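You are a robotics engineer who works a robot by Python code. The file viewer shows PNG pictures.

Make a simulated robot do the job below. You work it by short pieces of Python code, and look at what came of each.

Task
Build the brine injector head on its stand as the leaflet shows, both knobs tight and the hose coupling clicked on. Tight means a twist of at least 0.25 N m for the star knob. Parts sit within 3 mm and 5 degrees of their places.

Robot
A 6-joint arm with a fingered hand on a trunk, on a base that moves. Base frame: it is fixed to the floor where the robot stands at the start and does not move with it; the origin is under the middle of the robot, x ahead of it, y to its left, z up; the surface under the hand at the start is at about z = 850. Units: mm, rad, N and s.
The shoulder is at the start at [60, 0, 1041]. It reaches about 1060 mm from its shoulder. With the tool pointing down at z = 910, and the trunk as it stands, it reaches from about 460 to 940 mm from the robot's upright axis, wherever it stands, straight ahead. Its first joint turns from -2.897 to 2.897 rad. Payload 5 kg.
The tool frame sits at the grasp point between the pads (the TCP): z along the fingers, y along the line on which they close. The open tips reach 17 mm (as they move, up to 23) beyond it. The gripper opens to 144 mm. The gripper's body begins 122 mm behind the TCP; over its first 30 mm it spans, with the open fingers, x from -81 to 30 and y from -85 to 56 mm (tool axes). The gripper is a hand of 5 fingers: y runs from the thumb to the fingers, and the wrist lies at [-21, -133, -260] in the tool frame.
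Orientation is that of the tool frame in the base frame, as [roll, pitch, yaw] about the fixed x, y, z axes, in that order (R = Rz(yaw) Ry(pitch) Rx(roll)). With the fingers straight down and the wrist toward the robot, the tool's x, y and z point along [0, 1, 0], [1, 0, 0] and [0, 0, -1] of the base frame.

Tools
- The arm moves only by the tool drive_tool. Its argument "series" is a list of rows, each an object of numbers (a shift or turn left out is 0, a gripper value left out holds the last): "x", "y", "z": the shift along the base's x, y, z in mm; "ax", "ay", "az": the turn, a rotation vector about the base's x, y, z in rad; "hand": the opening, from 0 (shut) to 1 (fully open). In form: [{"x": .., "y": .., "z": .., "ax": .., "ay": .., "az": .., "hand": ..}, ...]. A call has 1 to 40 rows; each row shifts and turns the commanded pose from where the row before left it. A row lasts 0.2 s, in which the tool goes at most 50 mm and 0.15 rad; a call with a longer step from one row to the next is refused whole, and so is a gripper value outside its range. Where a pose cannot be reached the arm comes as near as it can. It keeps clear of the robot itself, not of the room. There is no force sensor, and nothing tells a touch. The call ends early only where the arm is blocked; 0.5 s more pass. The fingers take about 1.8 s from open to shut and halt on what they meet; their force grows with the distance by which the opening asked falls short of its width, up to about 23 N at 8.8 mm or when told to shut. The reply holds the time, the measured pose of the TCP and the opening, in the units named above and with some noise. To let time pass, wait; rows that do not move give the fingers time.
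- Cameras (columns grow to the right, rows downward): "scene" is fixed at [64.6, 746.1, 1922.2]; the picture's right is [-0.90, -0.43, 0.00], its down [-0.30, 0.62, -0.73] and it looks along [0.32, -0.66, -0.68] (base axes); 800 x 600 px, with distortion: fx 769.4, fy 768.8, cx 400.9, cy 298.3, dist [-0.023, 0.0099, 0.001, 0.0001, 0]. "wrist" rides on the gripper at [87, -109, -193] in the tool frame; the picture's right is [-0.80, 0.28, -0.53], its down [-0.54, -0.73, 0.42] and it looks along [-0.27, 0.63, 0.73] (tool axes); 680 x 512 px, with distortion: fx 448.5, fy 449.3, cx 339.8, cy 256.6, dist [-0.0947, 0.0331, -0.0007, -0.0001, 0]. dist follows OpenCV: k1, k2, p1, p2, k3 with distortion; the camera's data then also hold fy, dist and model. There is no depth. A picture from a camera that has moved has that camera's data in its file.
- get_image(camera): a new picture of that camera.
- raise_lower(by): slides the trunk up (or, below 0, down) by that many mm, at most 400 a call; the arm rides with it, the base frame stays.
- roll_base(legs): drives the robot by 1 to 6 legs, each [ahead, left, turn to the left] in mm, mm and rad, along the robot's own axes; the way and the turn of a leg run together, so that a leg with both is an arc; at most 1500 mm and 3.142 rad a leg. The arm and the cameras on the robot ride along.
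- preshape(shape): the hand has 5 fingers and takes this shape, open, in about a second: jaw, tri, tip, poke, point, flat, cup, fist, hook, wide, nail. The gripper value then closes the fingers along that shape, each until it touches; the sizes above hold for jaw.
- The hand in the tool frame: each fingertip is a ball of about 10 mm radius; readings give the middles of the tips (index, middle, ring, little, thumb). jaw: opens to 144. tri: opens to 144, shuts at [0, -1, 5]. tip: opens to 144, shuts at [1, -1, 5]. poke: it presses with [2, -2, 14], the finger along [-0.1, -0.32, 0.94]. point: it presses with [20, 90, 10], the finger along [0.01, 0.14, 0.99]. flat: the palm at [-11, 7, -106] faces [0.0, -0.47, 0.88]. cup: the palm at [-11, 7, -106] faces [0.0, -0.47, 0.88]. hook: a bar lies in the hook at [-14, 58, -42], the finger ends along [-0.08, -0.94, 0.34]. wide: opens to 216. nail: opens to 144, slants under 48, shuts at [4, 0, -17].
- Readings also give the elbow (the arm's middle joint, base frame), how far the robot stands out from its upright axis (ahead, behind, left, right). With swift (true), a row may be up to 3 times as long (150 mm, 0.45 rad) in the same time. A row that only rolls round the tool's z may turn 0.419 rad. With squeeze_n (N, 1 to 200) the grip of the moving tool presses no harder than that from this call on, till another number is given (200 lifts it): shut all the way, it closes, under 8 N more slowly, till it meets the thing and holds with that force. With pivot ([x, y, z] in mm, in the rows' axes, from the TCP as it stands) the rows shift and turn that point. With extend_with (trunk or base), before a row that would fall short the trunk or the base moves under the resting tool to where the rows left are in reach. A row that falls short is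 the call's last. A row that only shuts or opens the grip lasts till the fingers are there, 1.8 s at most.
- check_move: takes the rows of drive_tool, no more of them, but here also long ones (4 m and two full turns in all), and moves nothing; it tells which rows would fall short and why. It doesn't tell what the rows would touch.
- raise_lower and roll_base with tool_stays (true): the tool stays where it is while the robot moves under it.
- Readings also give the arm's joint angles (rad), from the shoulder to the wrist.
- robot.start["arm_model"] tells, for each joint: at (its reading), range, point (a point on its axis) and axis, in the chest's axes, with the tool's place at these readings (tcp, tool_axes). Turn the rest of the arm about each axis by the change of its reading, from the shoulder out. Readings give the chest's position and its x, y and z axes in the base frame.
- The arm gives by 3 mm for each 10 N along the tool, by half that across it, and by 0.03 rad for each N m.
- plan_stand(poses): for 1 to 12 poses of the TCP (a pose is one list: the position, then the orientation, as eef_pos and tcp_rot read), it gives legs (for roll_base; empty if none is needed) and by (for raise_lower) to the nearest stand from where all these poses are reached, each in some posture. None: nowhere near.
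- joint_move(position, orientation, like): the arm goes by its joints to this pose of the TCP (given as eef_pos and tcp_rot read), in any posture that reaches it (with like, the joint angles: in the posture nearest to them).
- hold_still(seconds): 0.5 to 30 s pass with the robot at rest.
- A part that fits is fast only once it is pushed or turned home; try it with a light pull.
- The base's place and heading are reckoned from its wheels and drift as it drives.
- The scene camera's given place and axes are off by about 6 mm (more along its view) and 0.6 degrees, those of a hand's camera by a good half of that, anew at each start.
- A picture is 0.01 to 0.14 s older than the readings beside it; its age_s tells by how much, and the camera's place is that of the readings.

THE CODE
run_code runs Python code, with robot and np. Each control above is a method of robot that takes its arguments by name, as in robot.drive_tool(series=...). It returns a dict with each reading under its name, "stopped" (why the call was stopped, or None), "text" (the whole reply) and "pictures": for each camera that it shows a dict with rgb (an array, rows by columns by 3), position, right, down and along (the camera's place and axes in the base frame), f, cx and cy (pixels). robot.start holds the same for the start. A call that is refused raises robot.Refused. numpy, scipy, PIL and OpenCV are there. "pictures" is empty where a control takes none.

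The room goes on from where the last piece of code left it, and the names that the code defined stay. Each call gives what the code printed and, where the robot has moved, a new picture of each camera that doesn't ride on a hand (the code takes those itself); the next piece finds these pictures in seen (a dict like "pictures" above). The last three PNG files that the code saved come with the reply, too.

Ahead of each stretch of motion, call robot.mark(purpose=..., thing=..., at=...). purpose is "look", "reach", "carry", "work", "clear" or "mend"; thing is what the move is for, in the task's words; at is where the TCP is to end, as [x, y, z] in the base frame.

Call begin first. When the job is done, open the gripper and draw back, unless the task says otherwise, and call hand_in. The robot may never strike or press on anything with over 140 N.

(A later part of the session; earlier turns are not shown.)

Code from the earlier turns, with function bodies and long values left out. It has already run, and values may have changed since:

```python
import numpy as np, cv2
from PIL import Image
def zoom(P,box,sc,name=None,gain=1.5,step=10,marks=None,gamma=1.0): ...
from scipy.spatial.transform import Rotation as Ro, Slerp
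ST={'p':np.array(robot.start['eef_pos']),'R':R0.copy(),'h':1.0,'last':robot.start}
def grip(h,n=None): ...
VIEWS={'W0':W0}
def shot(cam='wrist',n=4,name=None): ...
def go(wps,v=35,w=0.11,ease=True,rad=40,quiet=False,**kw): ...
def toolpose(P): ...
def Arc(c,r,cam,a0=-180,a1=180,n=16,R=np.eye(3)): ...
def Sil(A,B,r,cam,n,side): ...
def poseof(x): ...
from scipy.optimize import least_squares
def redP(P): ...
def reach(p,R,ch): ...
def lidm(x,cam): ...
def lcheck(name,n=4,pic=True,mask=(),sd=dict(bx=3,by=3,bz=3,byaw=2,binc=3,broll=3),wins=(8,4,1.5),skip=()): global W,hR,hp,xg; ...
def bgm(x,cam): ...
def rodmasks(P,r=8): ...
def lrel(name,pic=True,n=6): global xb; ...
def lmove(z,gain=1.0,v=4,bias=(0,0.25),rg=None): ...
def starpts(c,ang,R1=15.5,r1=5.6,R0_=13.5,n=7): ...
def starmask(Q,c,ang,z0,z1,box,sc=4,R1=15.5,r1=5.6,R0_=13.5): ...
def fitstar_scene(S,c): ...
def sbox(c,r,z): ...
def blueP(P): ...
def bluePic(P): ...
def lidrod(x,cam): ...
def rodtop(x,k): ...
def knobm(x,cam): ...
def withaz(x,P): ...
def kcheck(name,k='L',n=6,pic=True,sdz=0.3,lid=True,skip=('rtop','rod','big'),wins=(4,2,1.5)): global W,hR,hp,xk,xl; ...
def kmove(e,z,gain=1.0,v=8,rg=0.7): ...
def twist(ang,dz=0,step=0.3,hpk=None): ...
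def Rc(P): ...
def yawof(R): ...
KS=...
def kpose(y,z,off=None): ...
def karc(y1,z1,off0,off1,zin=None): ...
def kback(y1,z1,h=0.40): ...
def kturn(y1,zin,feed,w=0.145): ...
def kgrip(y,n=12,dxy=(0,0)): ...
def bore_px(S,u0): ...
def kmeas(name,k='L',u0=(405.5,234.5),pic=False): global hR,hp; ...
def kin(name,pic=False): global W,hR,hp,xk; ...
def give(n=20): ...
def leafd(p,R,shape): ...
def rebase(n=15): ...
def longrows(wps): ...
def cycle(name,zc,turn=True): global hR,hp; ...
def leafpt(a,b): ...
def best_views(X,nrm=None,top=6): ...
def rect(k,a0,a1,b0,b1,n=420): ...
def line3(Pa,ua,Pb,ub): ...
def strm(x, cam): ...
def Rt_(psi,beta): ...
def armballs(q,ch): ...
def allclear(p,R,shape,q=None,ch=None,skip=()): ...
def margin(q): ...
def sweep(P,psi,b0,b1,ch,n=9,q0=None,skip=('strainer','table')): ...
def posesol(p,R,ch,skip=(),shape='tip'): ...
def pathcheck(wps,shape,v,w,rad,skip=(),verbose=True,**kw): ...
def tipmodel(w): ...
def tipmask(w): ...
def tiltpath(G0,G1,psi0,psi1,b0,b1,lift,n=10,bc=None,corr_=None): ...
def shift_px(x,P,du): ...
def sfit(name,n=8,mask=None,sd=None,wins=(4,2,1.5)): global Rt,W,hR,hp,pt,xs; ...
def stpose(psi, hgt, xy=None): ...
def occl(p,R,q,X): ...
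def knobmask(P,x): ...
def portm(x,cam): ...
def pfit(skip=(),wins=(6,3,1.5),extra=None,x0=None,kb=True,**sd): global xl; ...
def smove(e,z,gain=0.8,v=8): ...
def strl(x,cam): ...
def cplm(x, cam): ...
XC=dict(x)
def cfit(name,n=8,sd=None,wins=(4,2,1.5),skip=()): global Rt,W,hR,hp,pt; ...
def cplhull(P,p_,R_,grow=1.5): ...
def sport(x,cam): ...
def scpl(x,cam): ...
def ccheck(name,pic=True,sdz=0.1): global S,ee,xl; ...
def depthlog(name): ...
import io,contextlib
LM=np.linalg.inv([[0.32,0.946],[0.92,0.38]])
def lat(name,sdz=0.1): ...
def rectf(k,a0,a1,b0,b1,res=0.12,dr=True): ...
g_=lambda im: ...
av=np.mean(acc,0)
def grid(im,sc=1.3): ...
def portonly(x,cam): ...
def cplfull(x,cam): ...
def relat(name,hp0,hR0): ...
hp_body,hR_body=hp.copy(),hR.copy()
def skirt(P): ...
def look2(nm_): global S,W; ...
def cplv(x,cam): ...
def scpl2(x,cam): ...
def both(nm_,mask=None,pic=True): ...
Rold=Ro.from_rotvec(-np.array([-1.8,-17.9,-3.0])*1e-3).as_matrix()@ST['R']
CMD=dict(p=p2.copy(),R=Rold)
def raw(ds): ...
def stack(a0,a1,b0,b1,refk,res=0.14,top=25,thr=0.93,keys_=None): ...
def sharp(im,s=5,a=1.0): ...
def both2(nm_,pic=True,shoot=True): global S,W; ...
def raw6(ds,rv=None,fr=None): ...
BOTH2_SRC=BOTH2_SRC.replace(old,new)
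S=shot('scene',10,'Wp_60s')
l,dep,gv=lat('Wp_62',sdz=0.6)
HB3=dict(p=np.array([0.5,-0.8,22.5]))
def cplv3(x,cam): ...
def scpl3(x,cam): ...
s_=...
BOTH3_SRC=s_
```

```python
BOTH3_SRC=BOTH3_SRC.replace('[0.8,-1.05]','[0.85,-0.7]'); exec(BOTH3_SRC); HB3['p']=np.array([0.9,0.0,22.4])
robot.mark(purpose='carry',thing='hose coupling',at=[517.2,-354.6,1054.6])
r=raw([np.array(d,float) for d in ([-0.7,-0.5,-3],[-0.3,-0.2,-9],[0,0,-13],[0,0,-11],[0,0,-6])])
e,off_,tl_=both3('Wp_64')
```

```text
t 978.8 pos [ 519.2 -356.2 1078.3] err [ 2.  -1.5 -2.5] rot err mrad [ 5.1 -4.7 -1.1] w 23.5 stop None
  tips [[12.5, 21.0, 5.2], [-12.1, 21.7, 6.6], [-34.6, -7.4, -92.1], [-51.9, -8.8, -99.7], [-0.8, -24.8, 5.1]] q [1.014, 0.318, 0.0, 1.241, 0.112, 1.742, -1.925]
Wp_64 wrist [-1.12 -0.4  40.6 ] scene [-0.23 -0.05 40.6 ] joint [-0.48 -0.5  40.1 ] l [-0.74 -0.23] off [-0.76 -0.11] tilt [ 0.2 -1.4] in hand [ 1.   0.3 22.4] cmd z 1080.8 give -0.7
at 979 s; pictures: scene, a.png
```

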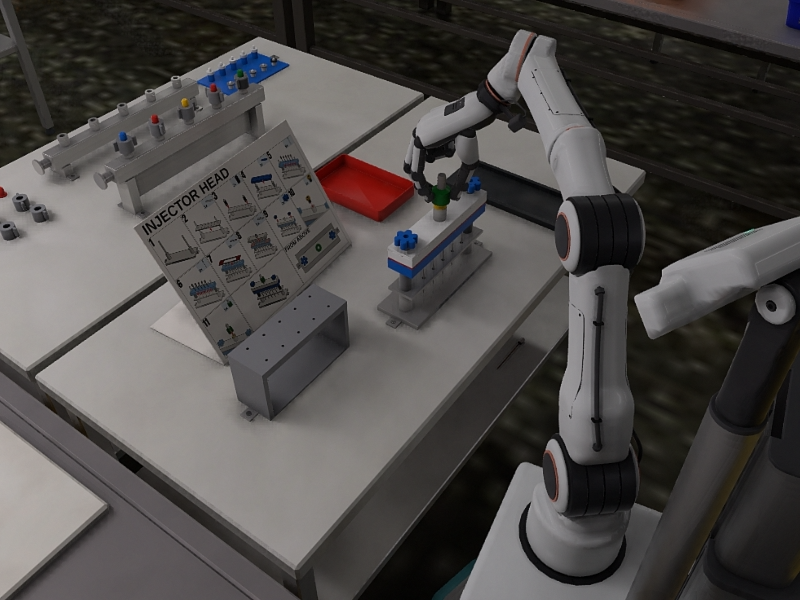

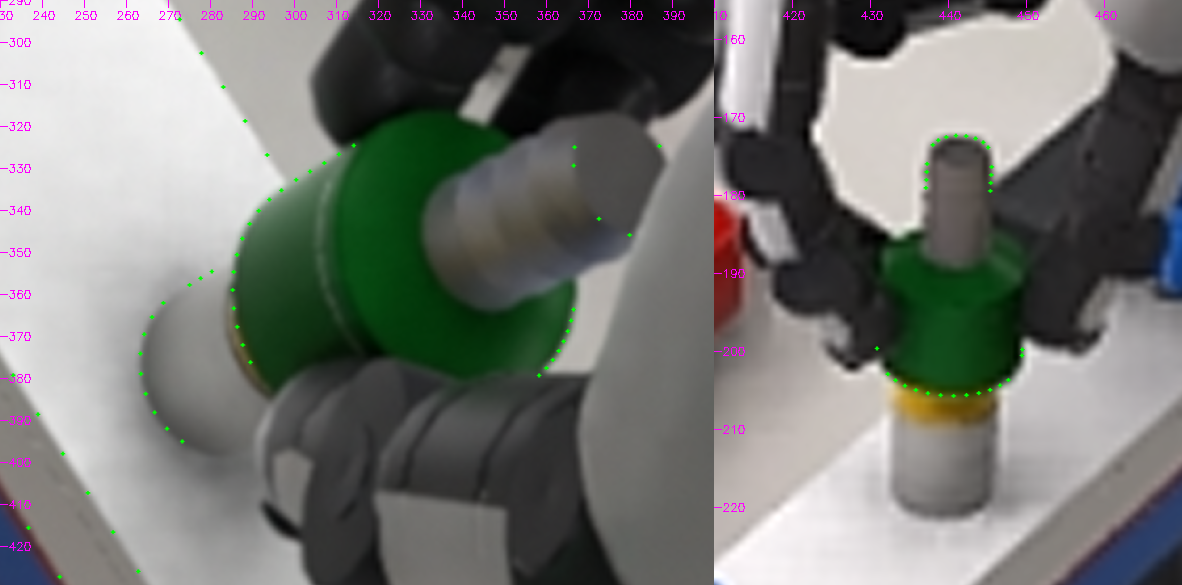

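```python
robot.mark(purpose='work',thing='hose coupling',at=[517.7,-354.6,1043.8])
r=raw([np.array(d,float) for d in ([0.5,0.1,-3],[0,0,-7],[0,0,-8],[0,0,-8],[0,0,-7],[0,0,-4],[0,0,0],[0,0,0],[0,0,0])])
e,off_,tl_=both3('Wp_65'); print(skirt(S))
```

```text
t 980.7 pos [ 519.  -356.2 1050.8] err [ 1.3 -1.6  7. ] rot err mrad [-3.  -8.8 -2. ] w 25.4 stop None
  tips [[11.2, 20.3, 5.0], [-12.9, 22.1, 5.0], [-35.1, -5.9, -92.2], [-53.7, -8.0, -100.7], [0.2, -24.2, 3.7]] q [1.012, 0.305, 0.0, 1.326, 0.157, 1.655, -1.934]
Wp_65 wrist [-0.14 -1.   13.75] scene [ 0.34 -1.09 13.75] joint [ 0.1  -1.04 13.66] l [-0.99 -0.1 ] off [-0.48 -0.47] tilt [0.1 0.1] in hand [ 0.1  0.4 21.6] cmd z 1043.8 give 9.5
(216.91, 440.46)
at 981 s; pictures: scene, a.png
```

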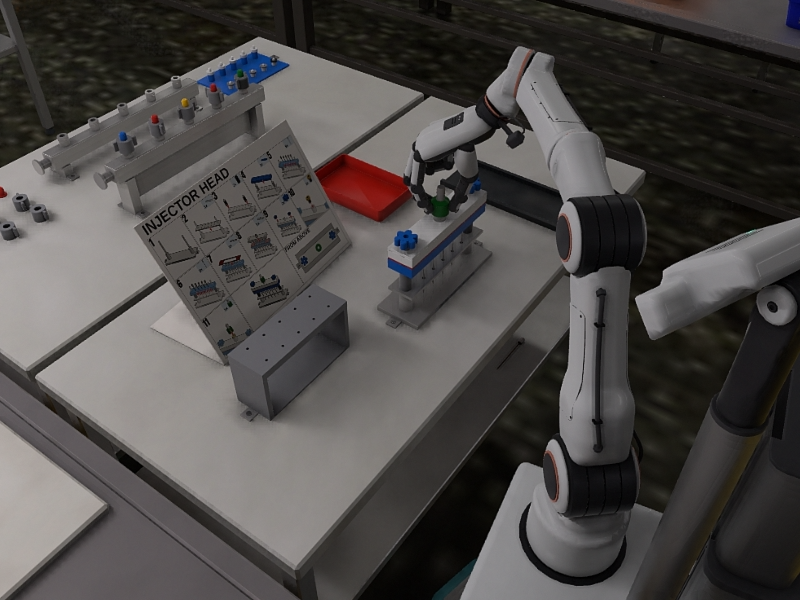

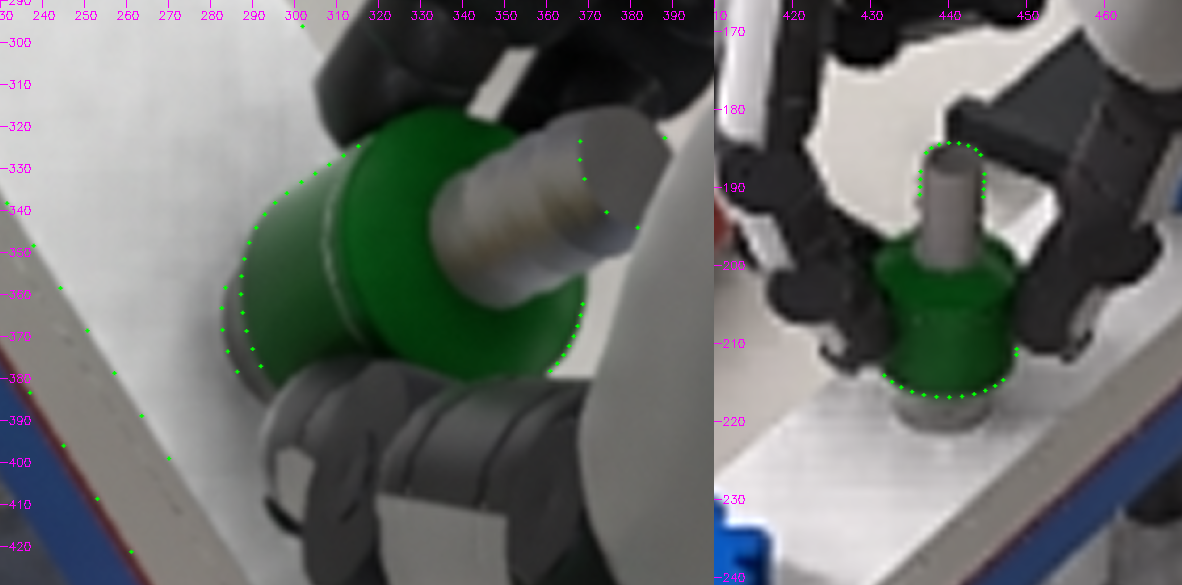

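```python
robot.mark(purpose='work',thing='hose coupling',at=[517.7,-354.6,1055.8])
r=raw([np.array(d,float) for d in ([0,0,3],[0,0,4],[0,0,3],[0,0,1],[0,0,0.6],[0,0,0.4])])
HB3['p']=np.array([0.5,0.3,22.0]); e,off_,tl_=both3('Wp_66'); print(skirt(S))
```

```text
t 982.0 pos [ 518.7 -355.8 1052.7] err [ 1.  -1.2 -3.1] rot err mrad [ 4.2 -5.1 -0.1] w 25.2 stop None
  tips [[11.2, 20.3, 5.0], [-12.9, 22.1, 5.0], [-35.1, -5.9, -92.2], [-53.7, -8.0, -100.7], [0.2, -24.2, 3.7]] q [1.012, 0.309, 0.0, 1.312, 0.147, 1.67, -1.932]
Wp_66 wrist [-0.03 -0.72 15.96] scene [ 0.72 -0.64 15.96] joint [ 0.43 -0.8  15.67] l [-0.69  0.42] off [ 0.03 -0.33] tilt [-0.3 -0.1] in hand [ 0.2  0.2 21.8] cmd z 1055.8 give -1.2
(216.2, 440.25)
at 982 s; pictures: scene, a.png
```

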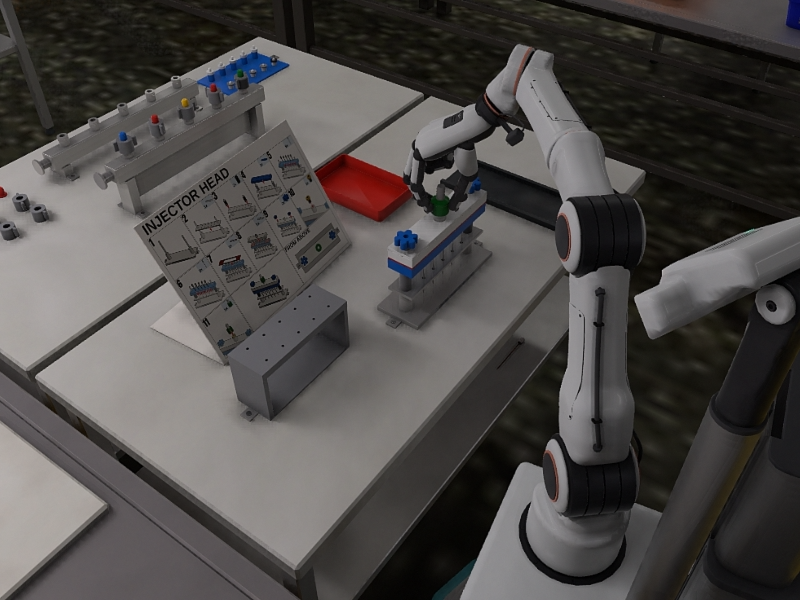

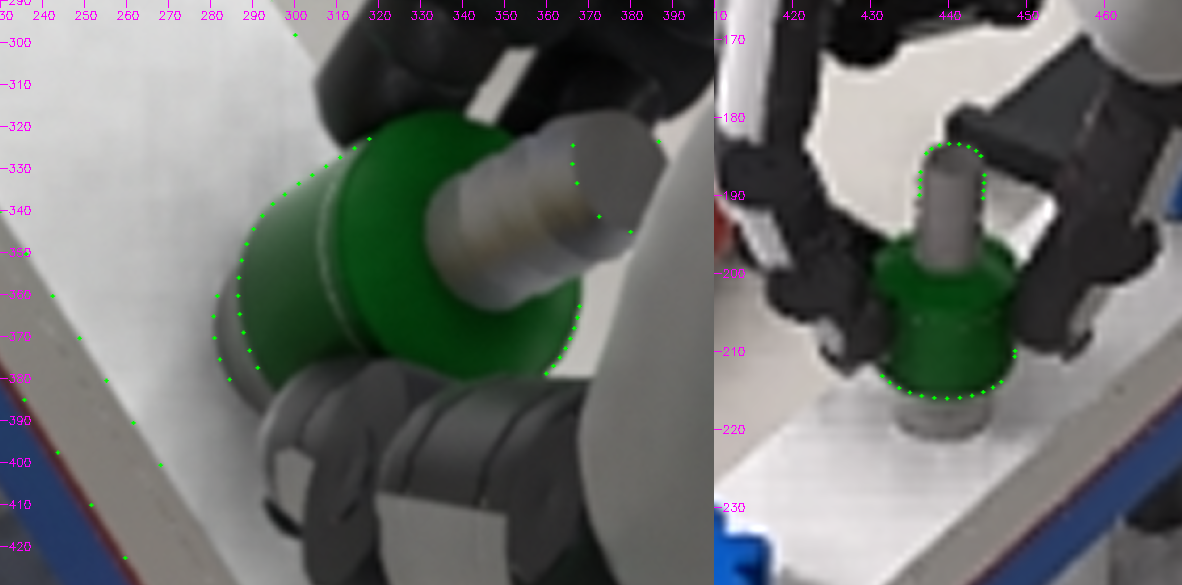

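```python
r=raw([np.array([0,0,1.0])]*2)
e,off_,tl_=both3('Wp_67'); print(skirt(S))
```

```text
t 982.7 pos [ 518.8 -356.8 1056.5] err [ 1.1 -2.2 -1.3] rot err mrad [ 4.2 -5.1 -0.1] w 25.2 stop None
  tips [[11.2, 20.3, 5.0], [-12.9, 22.1, 5.0], [-35.1, -5.9, -92.2], [-53.7, -8.0, -100.7], [0.2, -24.2, 3.7]] q [1.012, 0.311, 0.0, 1.306, 0.143, 1.679, -1.932]
Wp_67 wrist [-0.16 -0.86 19.08] scene [ 0.55 -0.64 19.08] joint [ 0.33 -0.95 18.72] l [-0.87  0.26] off [-0.08 -0.48] tilt [-0.3 -0.1] in hand [ 0.2  0.3 21.8] cmd z 1057.8 give 0.0
(214.61, 440.3)
at 983 s; pictures: scene, a.png
```

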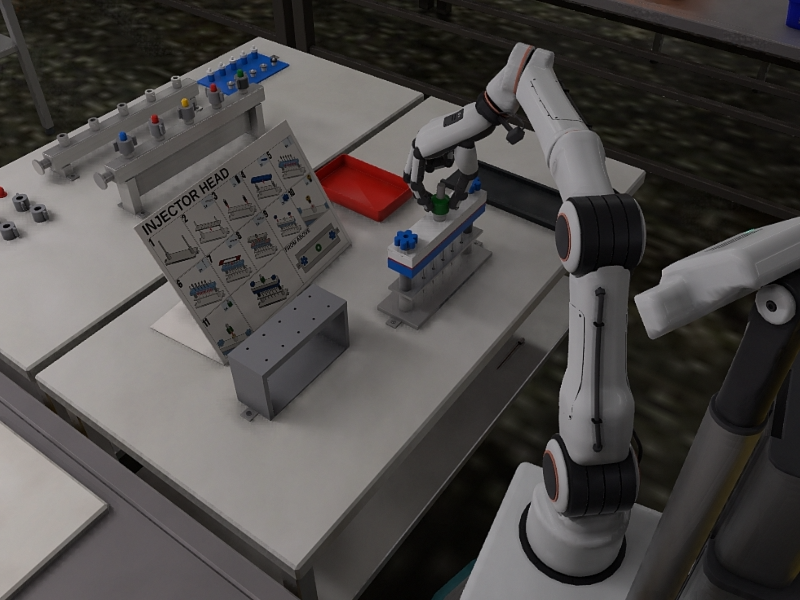

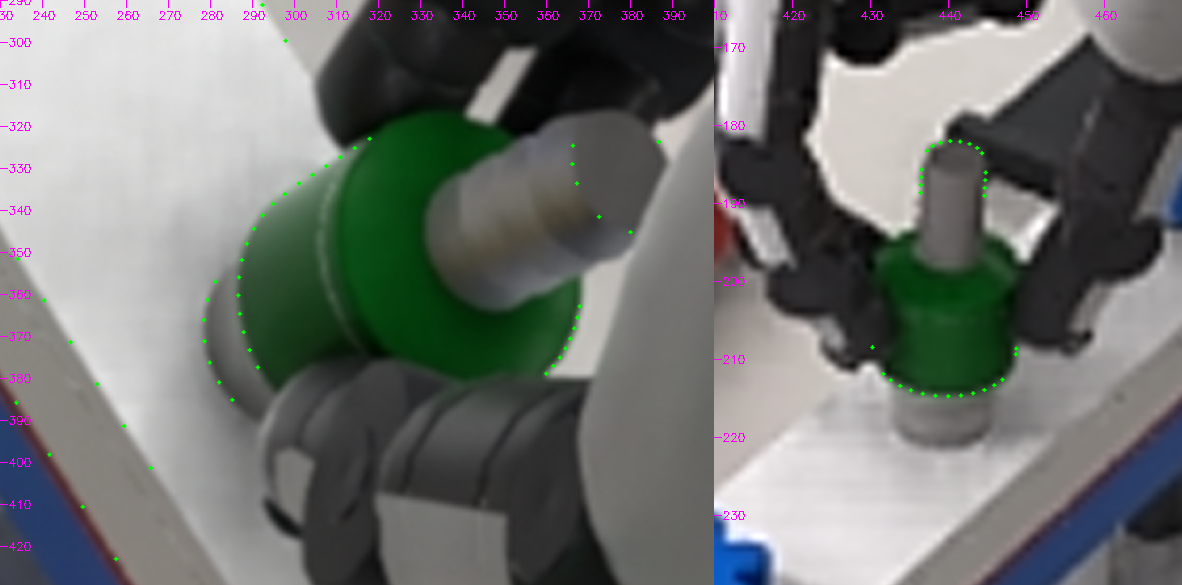

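```python
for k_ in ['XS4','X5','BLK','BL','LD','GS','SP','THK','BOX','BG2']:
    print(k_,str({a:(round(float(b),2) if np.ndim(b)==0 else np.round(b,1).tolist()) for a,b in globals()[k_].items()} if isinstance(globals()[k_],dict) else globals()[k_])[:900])
a,_=rectf('Wf3',0.595,0.775,0.31,0.52,res=0.06,dr=False); a=sharp(a,8,0.8)
for v in range(0,a.shape[0],50):
    cv2.line(a,(0,v),(12,v),(255,0,255),1); cv2.putText(a,str(v),(14,v+5),cv2.FONT_HERSHEY_SIMPLEX,0.45,(255,0,255),1)
for u in range(0,a.shape[1],50):
    cv2.line(a,(u,a.shape[0]-12),(u,a.shape[0]),(255,0,255),1); cv2.putText(a,str(u),(u-12,a.shape[0]-15),cv2.FONT_HERSHEY_SIMPLEX,0.4,(255,0,255),1)
Image.fromarray(a).save('b.png'); D9=a
S=VIEWS['Wp_67s']; Image.fromarray(zoom(S,(365,160,505,340),6,gain=1.7)).save('a.png')
```

```text
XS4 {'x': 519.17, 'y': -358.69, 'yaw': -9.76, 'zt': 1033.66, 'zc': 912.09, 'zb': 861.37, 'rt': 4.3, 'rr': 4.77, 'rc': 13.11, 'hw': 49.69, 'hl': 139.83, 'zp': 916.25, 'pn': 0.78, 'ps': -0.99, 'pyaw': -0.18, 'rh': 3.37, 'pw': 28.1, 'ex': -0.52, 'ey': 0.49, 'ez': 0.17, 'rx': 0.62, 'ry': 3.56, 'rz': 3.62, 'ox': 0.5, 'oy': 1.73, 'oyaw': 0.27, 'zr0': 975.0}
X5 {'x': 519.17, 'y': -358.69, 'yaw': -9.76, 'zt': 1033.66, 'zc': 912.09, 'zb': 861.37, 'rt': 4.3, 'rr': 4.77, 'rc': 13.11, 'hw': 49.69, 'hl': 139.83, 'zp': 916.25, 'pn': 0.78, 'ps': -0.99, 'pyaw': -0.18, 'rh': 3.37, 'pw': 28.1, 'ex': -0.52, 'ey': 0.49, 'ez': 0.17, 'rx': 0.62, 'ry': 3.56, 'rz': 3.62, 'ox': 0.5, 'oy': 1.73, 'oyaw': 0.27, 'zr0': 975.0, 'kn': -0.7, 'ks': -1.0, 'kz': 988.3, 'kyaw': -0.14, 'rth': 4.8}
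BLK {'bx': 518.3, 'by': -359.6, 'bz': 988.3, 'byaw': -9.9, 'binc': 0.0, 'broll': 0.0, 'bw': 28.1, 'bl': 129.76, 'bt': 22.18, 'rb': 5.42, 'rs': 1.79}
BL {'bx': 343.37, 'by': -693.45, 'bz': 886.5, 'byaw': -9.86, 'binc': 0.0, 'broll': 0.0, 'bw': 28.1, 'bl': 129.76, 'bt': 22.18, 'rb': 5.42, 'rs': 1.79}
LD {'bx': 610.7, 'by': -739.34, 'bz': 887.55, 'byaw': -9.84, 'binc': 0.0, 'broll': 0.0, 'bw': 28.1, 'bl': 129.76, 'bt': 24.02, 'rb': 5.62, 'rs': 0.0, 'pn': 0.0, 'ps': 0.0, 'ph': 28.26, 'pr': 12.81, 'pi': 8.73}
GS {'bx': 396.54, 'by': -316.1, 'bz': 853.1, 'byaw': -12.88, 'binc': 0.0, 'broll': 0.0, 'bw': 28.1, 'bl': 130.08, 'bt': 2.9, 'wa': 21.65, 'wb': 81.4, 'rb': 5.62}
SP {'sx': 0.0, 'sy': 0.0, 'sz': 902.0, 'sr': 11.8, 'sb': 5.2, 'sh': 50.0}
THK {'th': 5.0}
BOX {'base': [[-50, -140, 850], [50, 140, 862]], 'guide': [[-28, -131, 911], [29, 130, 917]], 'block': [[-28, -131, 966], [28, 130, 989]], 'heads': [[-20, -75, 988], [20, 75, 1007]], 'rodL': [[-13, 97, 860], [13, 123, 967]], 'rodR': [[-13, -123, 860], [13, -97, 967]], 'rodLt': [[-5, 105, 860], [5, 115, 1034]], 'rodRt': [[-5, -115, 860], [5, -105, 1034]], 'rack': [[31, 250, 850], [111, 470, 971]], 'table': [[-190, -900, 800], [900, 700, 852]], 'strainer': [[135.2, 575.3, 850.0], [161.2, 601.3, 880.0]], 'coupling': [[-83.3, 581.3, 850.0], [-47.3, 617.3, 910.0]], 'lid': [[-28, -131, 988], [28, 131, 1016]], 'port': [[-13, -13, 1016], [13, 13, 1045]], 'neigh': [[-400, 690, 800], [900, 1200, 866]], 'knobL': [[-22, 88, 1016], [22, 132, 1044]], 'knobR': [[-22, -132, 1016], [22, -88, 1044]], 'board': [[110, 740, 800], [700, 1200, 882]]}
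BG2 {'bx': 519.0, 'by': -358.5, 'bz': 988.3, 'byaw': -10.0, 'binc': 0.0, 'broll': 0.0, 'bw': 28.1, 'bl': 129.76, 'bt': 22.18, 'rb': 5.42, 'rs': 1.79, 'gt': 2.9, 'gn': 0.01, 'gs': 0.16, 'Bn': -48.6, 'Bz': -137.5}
at 983 s; pictures: b.png, a.png
```

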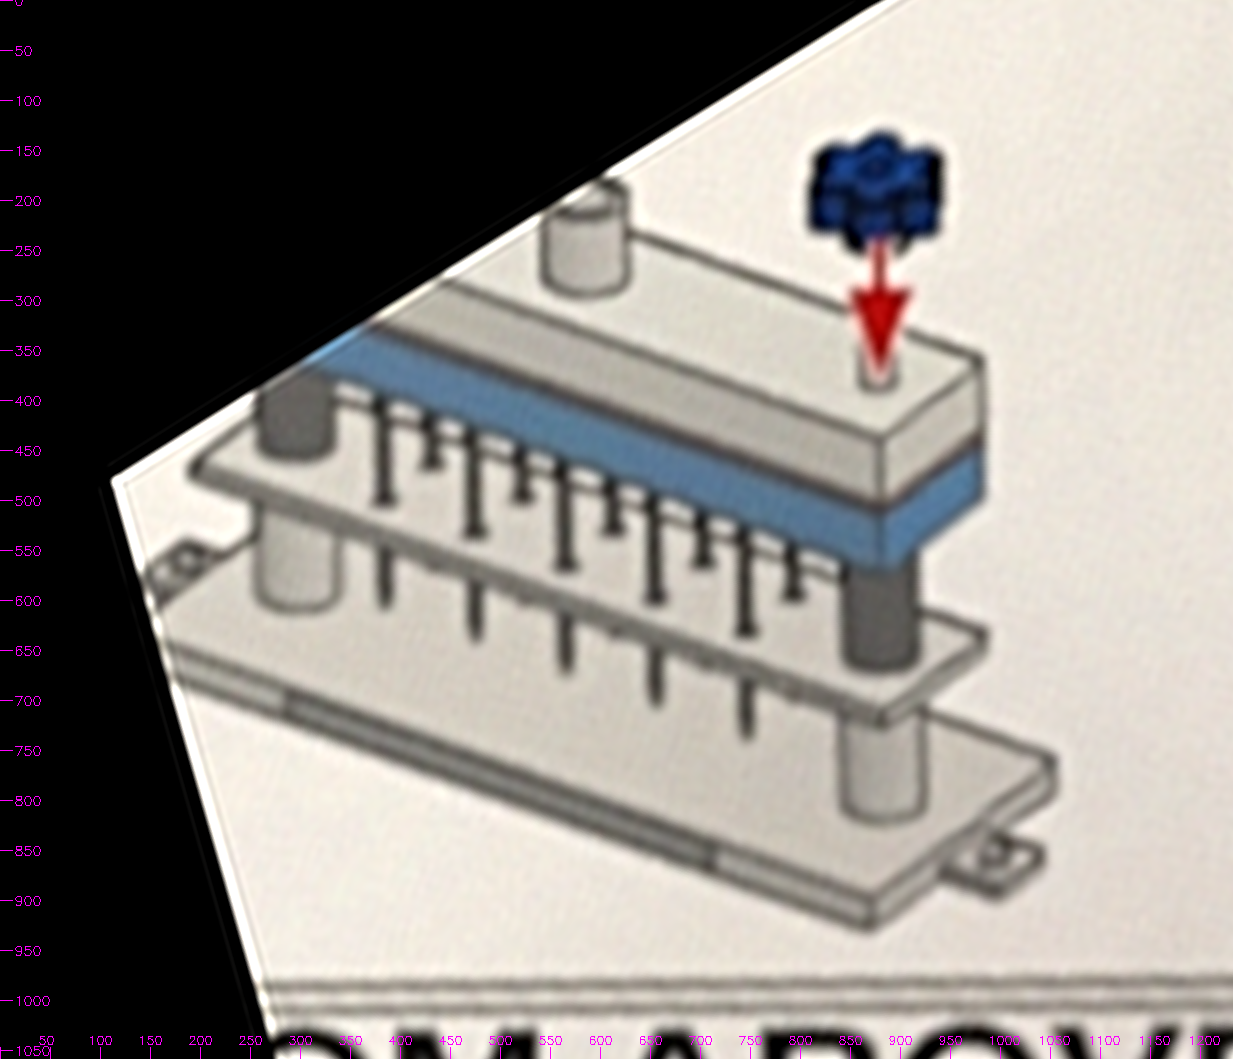

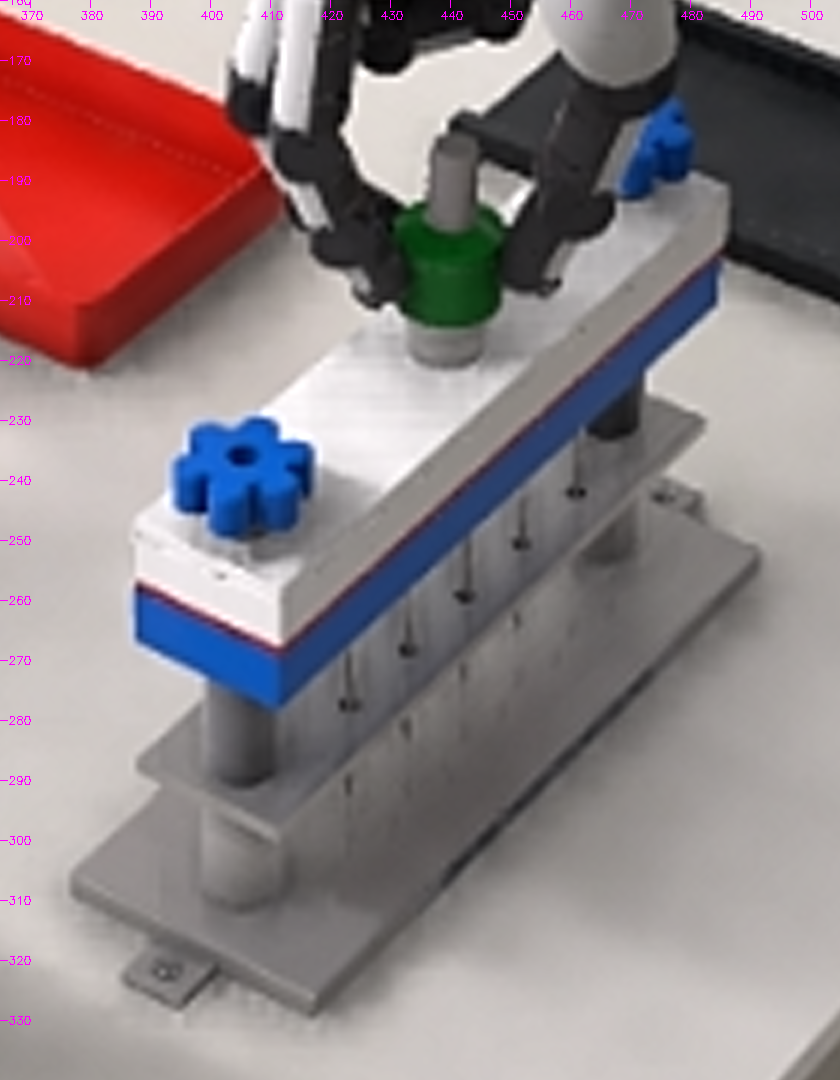

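```python
HB3['p']=np.array([0.3,-1.3,22.5]); TR={}
for i in list(range(10,16))+list(range(24,46)):
    buf=io.StringIO()
    with contextlib.redirect_stdout(buf): e,off_,tl_=both3('Wp_%d'%i,False,False)
    t_=buf.getvalue(); ih=t_.split('in hand')[1].split('cmd')[0]
    P=VIEWS['Wp_%d'%i]; p_t,R_t=toolpose(P)
    try: sk=skirt(VIEWS['Wp_%ds'%i])
    except Exception: sk=None
    print(i,'joint',e.round(2),'tilt',tl_.round(1),'hand',ih,'tool',p_t.round(1),(1000*Ro.from_matrix(R_t@Rold.T).as_rotvec()).round(1),sk)
```

```text
10 joint [ 0.25 -0.56 24.29] tilt [ 0.7 -0. ] hand  [ 0.2 -1.2 23. ]  tool [ 520.3 -355.4 1063.5] [ 2.8  7.4 -1.3] (214.5, 439.62)
11 joint [-0.19 -0.94 14.05] tilt [0.4 0.3] hand  [ 0.  -1.3 23. ]  tool [ 518.3 -354.6 1054.4] [ 1.   5.8 -1.6] (216.95, 440.64)
12 joint [ 0.19 -0.88 13.95] tilt [0.1 0.2] hand  [ 0.  -1.2 22.8]  tool [ 518.9 -355.8 1053.4] [ 1.7  4.4 -1.3] (216.94, 440.34)
13 joint [ 0.13 -0.92 13.73] tilt [-0.1  0.2] hand  [-0.2 -1.1 22.7]  tool [ 520.3 -355.7 1052.9] [-1.5 -1.3 -1.7] (217.03, 440.6)
14 joint [-0.85 -1.3  15.99] tilt [0.8 0.1] hand  [ 0.2 -1.4 22.9]  tool [ 519.5 -356.5 1056.2] [1.1 8.5 1.8] (216.14, 440.74)
15 joint [ 0.69 -0.96 19.37] tilt [0.9 0.1] hand  [ 0.1 -1.3 22.9]  tool [ 520.3 -355.  1058.7] [ 2.1  9.  -0.6] (214.45, 439.76)
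24 joint [ 0.48 -0.82 23.17] tilt [ 0.3 -0.1] hand  [ 0.6 -1.2 22.9]  tool [ 521.5 -354.8 1063. ] [ 5.9 -0.3 -0.5] (220.52, 439.7)
25 joint [ 0.35 -0.38 17.88] tilt [0.4 0.1] hand  [ 0.6 -1.3 22.9]  tool [ 520.1 -355.9 1056.9] [ 3.  -0.7 -2.6] (215.35, 440.06)
26 joint [-0.48 -0.9  16.85] tilt [0.5 0. ] hand  [ 0.6 -1.3 23. ]  tool [ 518.8 -356.4 1055.7] [ 4.3 -0.1 -0.5] (215.63, 440.46)
27 joint [-0.4  -1.03 15.8 ] tilt [ 0.5 -0. ] hand  [ 0.7 -1.4 22.9]  tool [ 519.1 -356.4 1055.3] [ 5.4 -0.  -0.7] (216.22, 440.49)
28 joint [ 0.61 -1.72 14.05] tilt [0.3 0. ] hand  [ 0.6 -1.2 23. ]  tool [ 520.3 -356.4 1052.7] [ 4.4 -0.7 -0.4] (216.5, 440.41)
29 joint [ 0.73 -1.64 14.03] tilt [0.  0.2] hand  [ 0.4 -1.1 22.9]  tool [ 520.4 -356.3 1052.5] [ 3.  -2.2 -0.7] (216.51, 440.48)
30 joint [ 0.41 -1.64 14.09] tilt [0.1 0.3] hand  [ 0.4 -1.1 22.9]  tool [ 519.8 -356.1 1052.9] [ 2.7 -0.7  0.8] (216.56, 440.51)
31 joint [ 0.56 -1.64 13.92] tilt [-0.2  0.2] hand  [ 0.3 -1.1 22.4]  tool [ 520.  -355.8 1052.9] [ 0.9 -5.6 -1.5] (216.59, 440.65)
32 joint [ 0.54 -1.45 13.92] tilt [-0.2  0.2] hand  [ 0.  -1.  22.3]  tool [ 521.1 -356.4 1051.7] [-2.9 -6.5 -0.9] (216.6, 440.51)
33 joint [ 0.66 -1.55 13.71] tilt [-0.3  0.2] hand  [-0.1 -0.8 22.1]  tool [ 520.3 -356.  1050.5] [ -3.6 -10.   -2.6] (216.59, 440.74)
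34 joint [ 0.1  -1.5  13.88] tilt [-0.1  0.2] hand  [-0.  -1.  22.4]  tool [ 518.3 -355.8 1051.5] [ 2.9 -1.8  0. ] (216.66, 440.83)
35 joint [ 0.08 -1.46 13.96] tilt [0.1 0.2] hand  [-0.  -1.1 22.4]  tool [ 518.3 -355.7 1051.7] [ 3.5 -1.   0.1] (216.67, 440.77)
36 joint [ 0.05 -1.23 14.17] tilt [0.2 0.2] hand  [ 0.1 -1.1 22.5]  tool [ 519.3 -356.  1053.2] [ 2.1 -0.4 -3.2] (216.68, 440.7)
37 joint [ 0.01 -1.   14.41] tilt [ 0.5 -0. ] hand  [ 0.3 -1.2 22.5]  tool [ 519.4 -356.  1053.4] [ 3.   0.8 -3.2] (216.6, 440.67)
38 joint [-0.58 -1.46 15.5 ] tilt [ 0.6 -0.2] hand  [ 0.3 -1.2 22.5]  tool [ 519.8 -355.5 1054. ] [ 4.7  0.  -0.4] (216.15, 440.84)
39 joint [-0.56 -1.48 15.48] tilt [ 0.6 -0.2] hand  [ 0.3 -1.2 22.5]  tool [ 519.8 -355.5 1054. ] [ 4.7  0.  -0.4] (216.15, 440.84)
40 joint [-0.04 -0.13 14.53] tilt [ 0.6 -0.1] hand  [ 0.3 -1.3 22.5]  tool [ 519.3 -354.8 1053.4] [ 2.8  0.  -0.8] (216.85, 440.45)
41 joint [-0.18 -0.39 13.77] tilt [-0.2  0.3] hand  [-0.2 -0.9 22.2]  tool [ 518.2 -355.7 1052. ] [ 0.1 -6.7 -0.7] (217.26, 440.8)
42 joint [-0.92 -0.36 16.07] tilt [ 0.6 -0.2] hand  [ 0.3 -1.2 22.4]  tool [ 517.  -354.2 1054.6] [4.9 1.  0.8] (216.44, 440.82)
43 joint [-1.04 -0.19 17.93] tilt [0.3 0.1] hand  [ 0.  -1.1 22.5]  tool [ 516.9 -353.6 1056.3] [ 4.1 -0.5  1.8] (215.6, 440.94)
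44 joint [-1.03 -0.28 17.95] tilt [-0.  1.] hand  [-1.1 -1.  22.6]  tool [ 517.4 -354.2 1056.9] [ 0.7  0.2 -0. ] (215.6, 440.96)
45 joint [-0.81 -0.69 13.79] tilt [0.1 0.2] hand  [-0.4 -1.3 22.4]  tool [ 518.2 -354.7 1052.6] [ 5.2  1.  -2.3] (217.25, 440.93)
at 983 s; pictures: none, as the robot has not moved
```

```python
AV=av.astype(float); y0_,y1_,x0_,x1_=55,365,205,375; T_=AV[y0_:y1_,x0_:x1_]
YY,XX=np.mgrid[y0_:y1_,x0_:x1_].astype(float)
def layers(p):
    cx,cy,s,h,ow,el,e1,e2,sx=p[:9]; se,ce=np.sin(np.radians(el)),np.cos(np.radians(el))
    X=(XX-cx)/(s*sx); Y=-(YY-cy)/s
    def sdf(r0,z0,r1,z1):
        out=np.full(X.shape,1e9)
        for t in np.linspace(0,1,max(2,int(abs(z1-z0)*2)+1)):
            r=r0+(r1-r0)*t; z=z0+(z1-z0)*t; a=X/r; b=(Y-z*ce)/(r*se); k=np.hypot(a,b)+1e-9; g=np.hypot(a/r,b/(r*se))/k
            out=np.minimum(out,(k-1)/np.maximum(g,1e-6))
        return out
    cov=lambda d:np.clip(0.5-d*s,0,1)
    lab=np.zeros(X.shape+(7,)); lab[...,0]=1
    def paint(m,i):
        lab[:]*= (1-m)[...,None]; lab[...,i]+=m
    dl=((YY-(e1+e2*(XX-290)))/s)/np.hypot(1,e2)
    paint(cov(-dl),1); paint(cov(np.abs(dl)-ow/2),2)
    for d,i in ((sdf(13,0,13,20),3),(np.minimum(sdf(17.8,h,17.8,h+26.5),sdf(17.8,h+26.5,9,h+31)),4),(sdf(8.6,h+31,7.2,h+58.7),5)):
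        paint(cov(d),i); paint(cov(np.abs(d)-ow/2),2)
    return lab[...,:6]
def res_(p,ret=False):
    L=layers(p); L=np.stack([cv2.GaussianBlur(L[...,i],(0,0),abs(p[9])) for i in range(6)],-1); A=L[6:-6,6:-6].reshape(-1,6); B=T_[6:-6,6:-6].reshape(-1,3)
    idx=[0,1,3,4,5]; C=np.linalg.lstsq(A[:,idx],B-A[:,2:3]*30,rcond=None)[0]; M=A[:,idx]@C+A[:,2:3]*30
    if ret: return np.clip(L[...,idx]@C+L[...,2:3]*30,0,255),C
    return (M-B).ravel()[::5]
for h0 in (11,16):
    r_=least_squares(res_,[290,310,3.5,h0,0.8,31.4,248,0.35,1.0,7],x_scale=[1,1,.03,.5,.1,1,1,.01,.01,.5],diff_step=1e-3,max_nfev=25,bounds=([280,290,3,5,0.2,31,230,0.25,.9,3],[300,330,4,22,3,32,270,0.45,1.1,14]))
    print(r_.x.round(2),np.sqrt(np.mean(r_.fun**2)).round(2))
M_,C_=res_(r_.x,True); Image.fromarray(np.hstack([T_,M_,np.clip(128+3*(T_-M_),0,255)]).astype(np.uint8)).resize((170*3*2,620)).save('a.png')
```

```text
[288.71 309.17   3.32  15.05   2.12  32.   248.36   0.37   1.01   9.22] 8.66
[288.71 309.15   3.32  15.05   2.11  32.   248.31   0.37   1.01   9.21] 8.66
at 983 s; pictures: a.png
```

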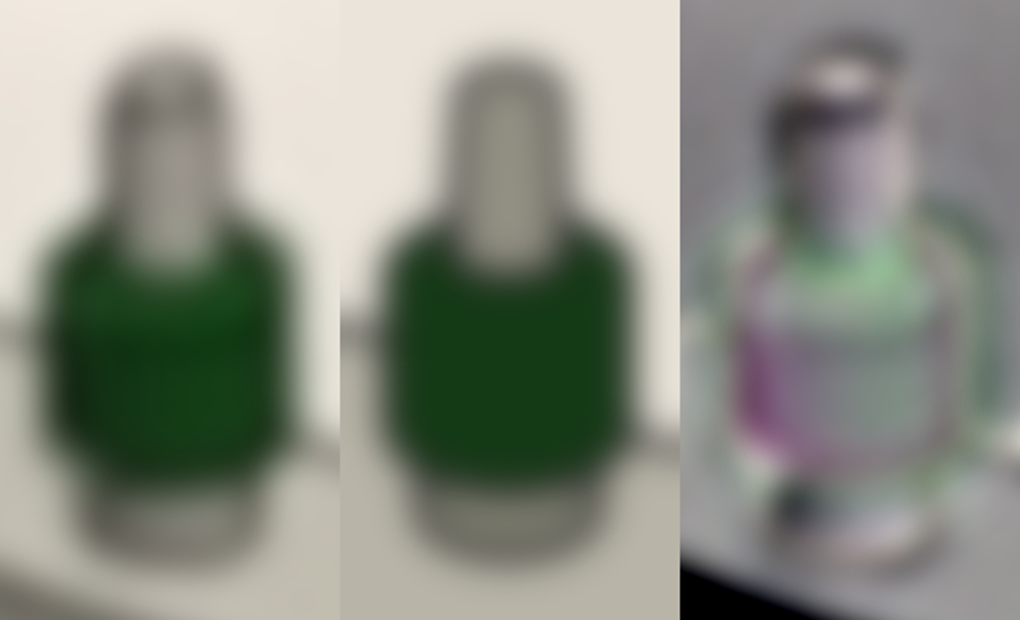

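```python
for y in (55,20,0,-30,-60,-90,-120,-150,-180): print(y,np.round(KS['c'](y),1))
hp=np.array([0.2,0.3,21.8])
wp=twist(-170,dz=0)
print(pathcheck(wp,'tri',35,0.145,0,skip=('port','lid','heads','strainer','coupling')))
```

```text
55 [ 500.  -462.8]
20 [ 500.  -462.9]
0 [ 500. -463.]
-30 [ 500.1 -463.2]
-60 [ 500.1 -463.3]
-90 [ 500.1 -463.4]
-120 [ 500.1 -463.5]
-150 [ 500.2 -463.7]
-180 [ 500.2 -463.8]
22 every row is in reach
[518, -355, 1058] 54 block q6 1.63 ; [518, -355, 1058] 54 block q6 1.49 ; [518, -354, 1058] 54 block q6 1.37 ; [518, -354, 1058] 54 block q6 1.25 ; [518, -354, 1058] 54 block q6 1.14 ; [518, -354, 1058] 54 block q6 1.06 ; [518, -354, 1058] 54 block q6 0.99 ; [518, -354, 1058] 54 block q6 0.95 ; [518, -354, 1058] 52 knobR q6 0.94 ; [518, -354, 1058] 50 knobR q6 0.97 ; [518, -354, 1058] 49 knobR q6 1.04 ; [518, -354, 1058] 48 knobR q6 1.12 ; [518, -354, 1058] 48 knobR q6 1.23 ; [518, -354, 1058] 48 knobR q6 1.35 ; [518, -354, 1058] 49 knobR q6 1.48 ; [518, -354, 1058] 50 knobR q6 1.61 ; [518, -354, 1058] 52 knobR q6 1.75 ; [518, -354, 1058] 51 knobR q6 1.89 ; [518, -354, 1058] 51 knobR q6 2.04 ; [518, -354, 1058] 52 knobR q6 2.21 ; [518, -354, 1058] 53 knobR q6 2.39 ; [518, -354, 1058] 54 knobR q6 2.47 ; 
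q end [ 0.54  0.51  0.    1.01 -1.56  2.47  1.  ] max dq 0.26
True
at 983 s; pictures: scene
```

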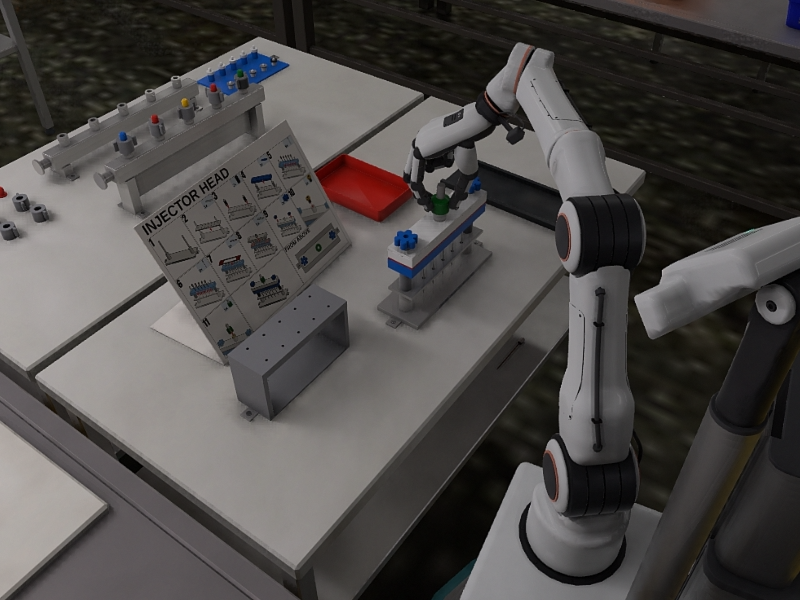

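```python
robot.mark(purpose='work',thing='hose coupling',at=[517.7,-354.5,1048.3])
r=raw([np.array([0,0,-4.0]),np.array([0,0,-3.5]),np.array([0,0,-2.0])])
def tw(a,dz=0):
    r=go(twist(a,dz),v=35,w=0.13,rad=0); CMD['p'],CMD['R']=ST['p'].copy(),ST['R'].copy(); give(); return r
r=tw(-45)
S=shot('scene',8,'Wq_1s'); W=shot('wrist',6,'Wq_1')
Image.fromarray(np.hstack([zoom(W,(230,290,400,430),4.2,gain=1.7)[:585],zoom(S,(410,165,470,230),9,gain=1.6)[:585]])).save('b.png')
```

```text
t 983.5 pos [ 519.  -356.8 1051.5] err [ 1.3 -2.2  3.2] rot err mrad [-1.5 -7.1 -2.1] w 25.2 stop None
  tips [[11.2, 20.3, 5.0], [-12.9, 22.1, 5.0], [-35.1, -5.9, -92.2], [-53.7, -8.0, -100.7], [0.2, -24.2, 3.7]] q [1.011, 0.309, 0.0, 1.321, 0.154, 1.66, -1.934]
t 985.6 pos [ 520.2 -356.2 1051.4] err [ 2.63 -1.96  3.1 ] rot err mrad [ 0.4 -9.2  2.3] w 24.3 stop None
  tips [[11.2, 20.3, 5.0], [-11.9, 23.3, 5.1], [-35.1, -5.9, -92.2], [-53.7, -8.0, -100.7], [-2.9, -23.2, 3.2]] q [0.911, 0.037, 0.0, 1.66, 0.099, 1.021, -0.895]
  give mrad [-0.7 -8.1  2.1] pos [1.  0.3 2.5]
at 986 s; pictures: scene, b.png
```

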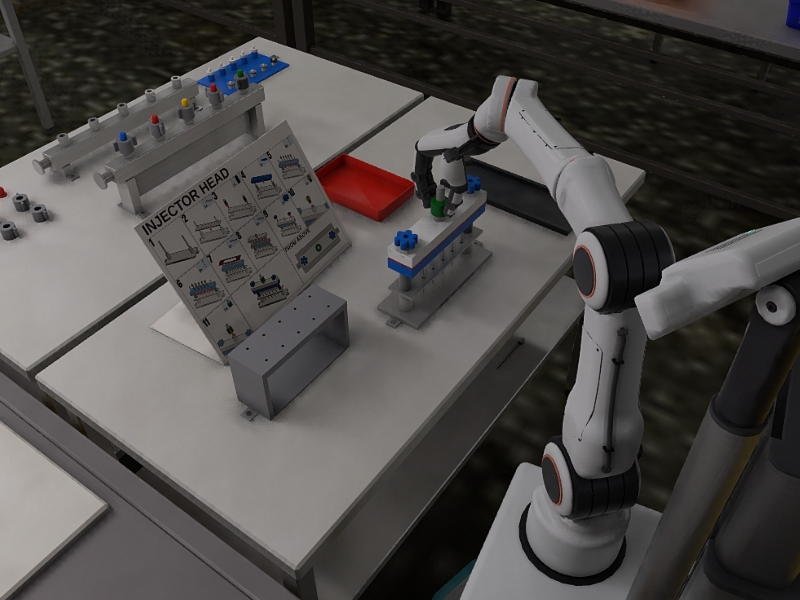

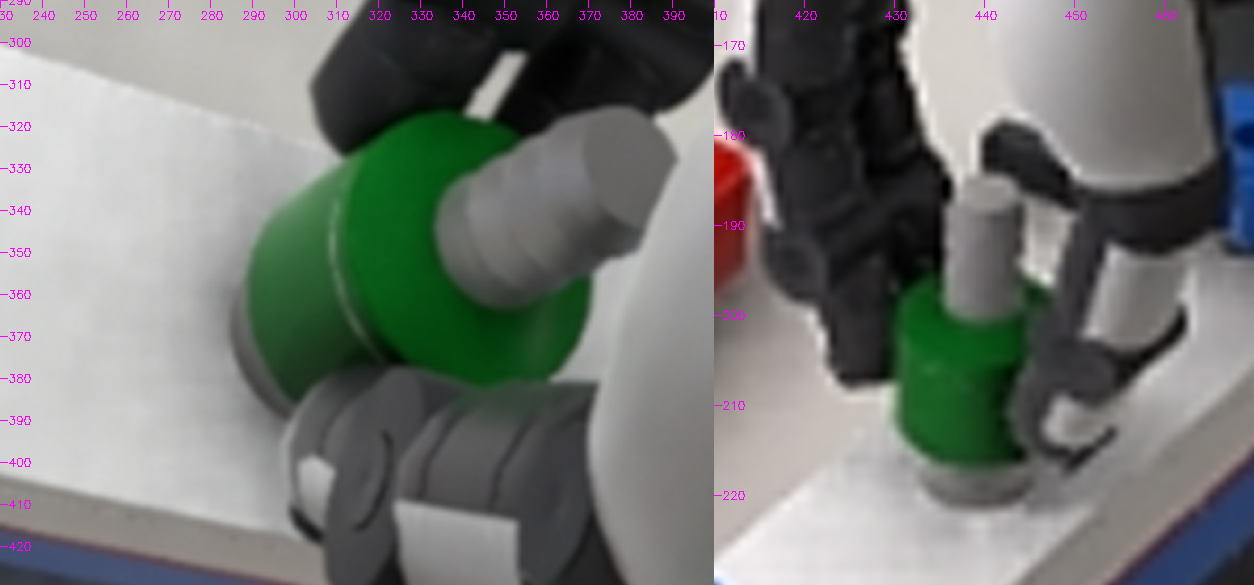

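```python
r=tw(-50)
S=shot('scene',8,'Wq_2s'); W=shot('wrist',6,'Wq_2')
Image.fromarray(np.hstack([zoom(W,(230,290,400,430),4.2,gain=1.7)[:585],zoom(S,(410,165,470,230),9,gain=1.6)[:585]])).save('b.png')
```

```text
t 987.5 pos [ 519.6 -355.2 1049.6] err [ 1.84 -1.34  1.3 ] rot err mrad [-8.  -9.6  1. ] w 23.8 stop None
  tips [[13.2, 21.0, 6.2], [-12.2, 21.1, 5.5], [-35.1, -5.9, -92.2], [-53.7, -8.0, -100.7], [2.0, -23.9, 3.8]] q [0.658, 0.016, 0.0, 1.684, -0.78, 1.107, 0.553]
  give mrad [ -8.7 -13.2  -2.3] pos [2.  0.2 1.5]
at 988 s; pictures: scene, b.png
```

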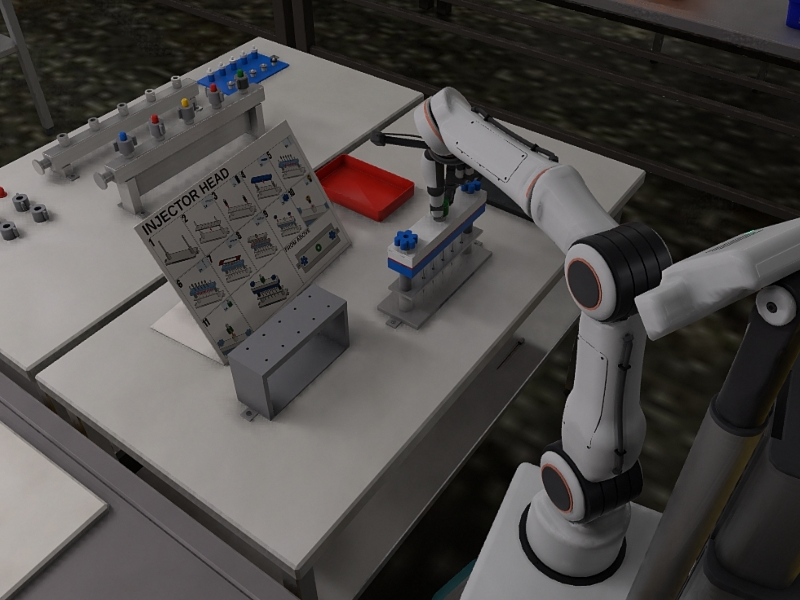

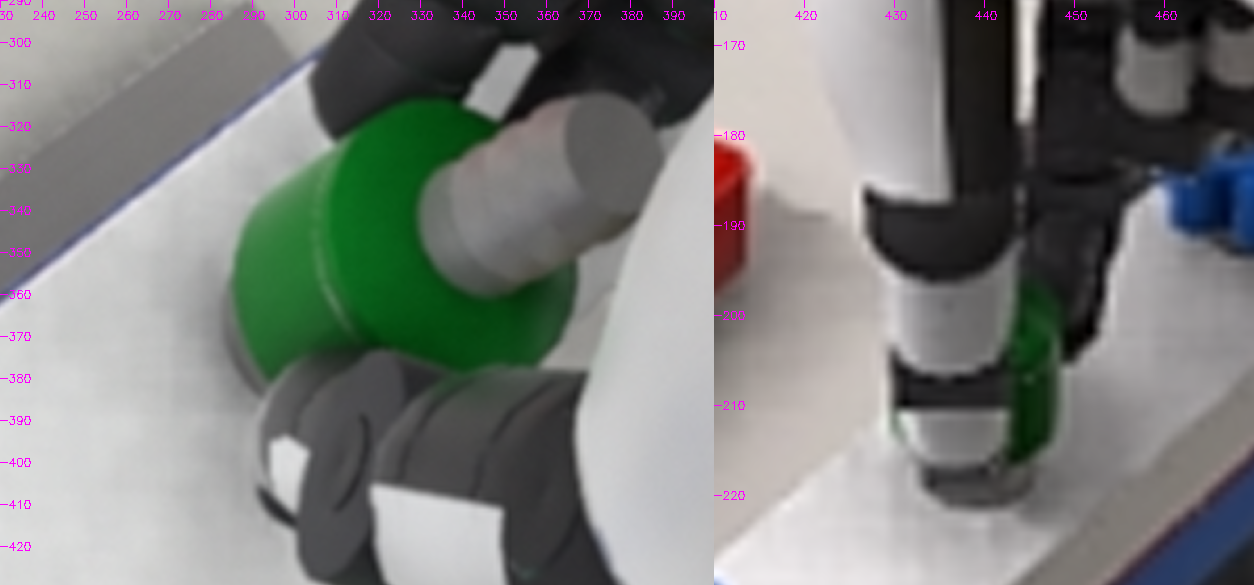

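```python
r=tw(-43)
gz=1000*Ro.from_matrix(toolpose(shot('wrist',10))[1]@ST['R'].T).as_rotvec()[2]
if gz<9: r=tw(-43)
S=shot('scene',8,'Wq_3s'); W=shot('wrist',6,'Wq_3')
Image.fromarray(np.hstack([zoom(W,(230,290,400,430),4.2,gain=1.7)[:585],zoom(S,(410,165,470,230),9,gain=1.6)[:585]])).save('b.png')
```

```text
t 989.4 pos [ 520.  -355.8 1050.9] err [ 1.89 -2.04  2.6 ] rot err mrad [-12.4  -1.6   4.5] w 23.8 stop None
  tips [[12.9, 20.3, 4.8], [-13.3, 22.0, 5.5], [-35.1, -5.9, -92.2], [-53.7, -8.0, -100.7], [-3.4, -24.6, 3.1]] q [0.536, 0.255, 0.0, 1.393, -1.218, 1.784, 1.035]
  give mrad [-10.7  -3.    5.1] pos [ 2.3 -1.2  2.8]
t 991.1 pos [ 520.3 -355.1 1049.7] err [ 1.86 -1.18  1.4 ] rot err mrad [-11.   -2.5   4. ] w 24.1 stop None
  tips [[12.9, 20.3, 4.8], [-12.8, 21.3, 5.3], [-35.1, -5.9, -92.2], [-53.7, -8.0, -100.7], [1.4, -24.7, 4.4]] q [0.564, 0.597, 0.0, 0.899, -1.731, 2.726, 0.935]
  give mrad [-12.  -2.   3.] pos [2.7 0.  1. ]
at 991 s; pictures: scene, b.png
```

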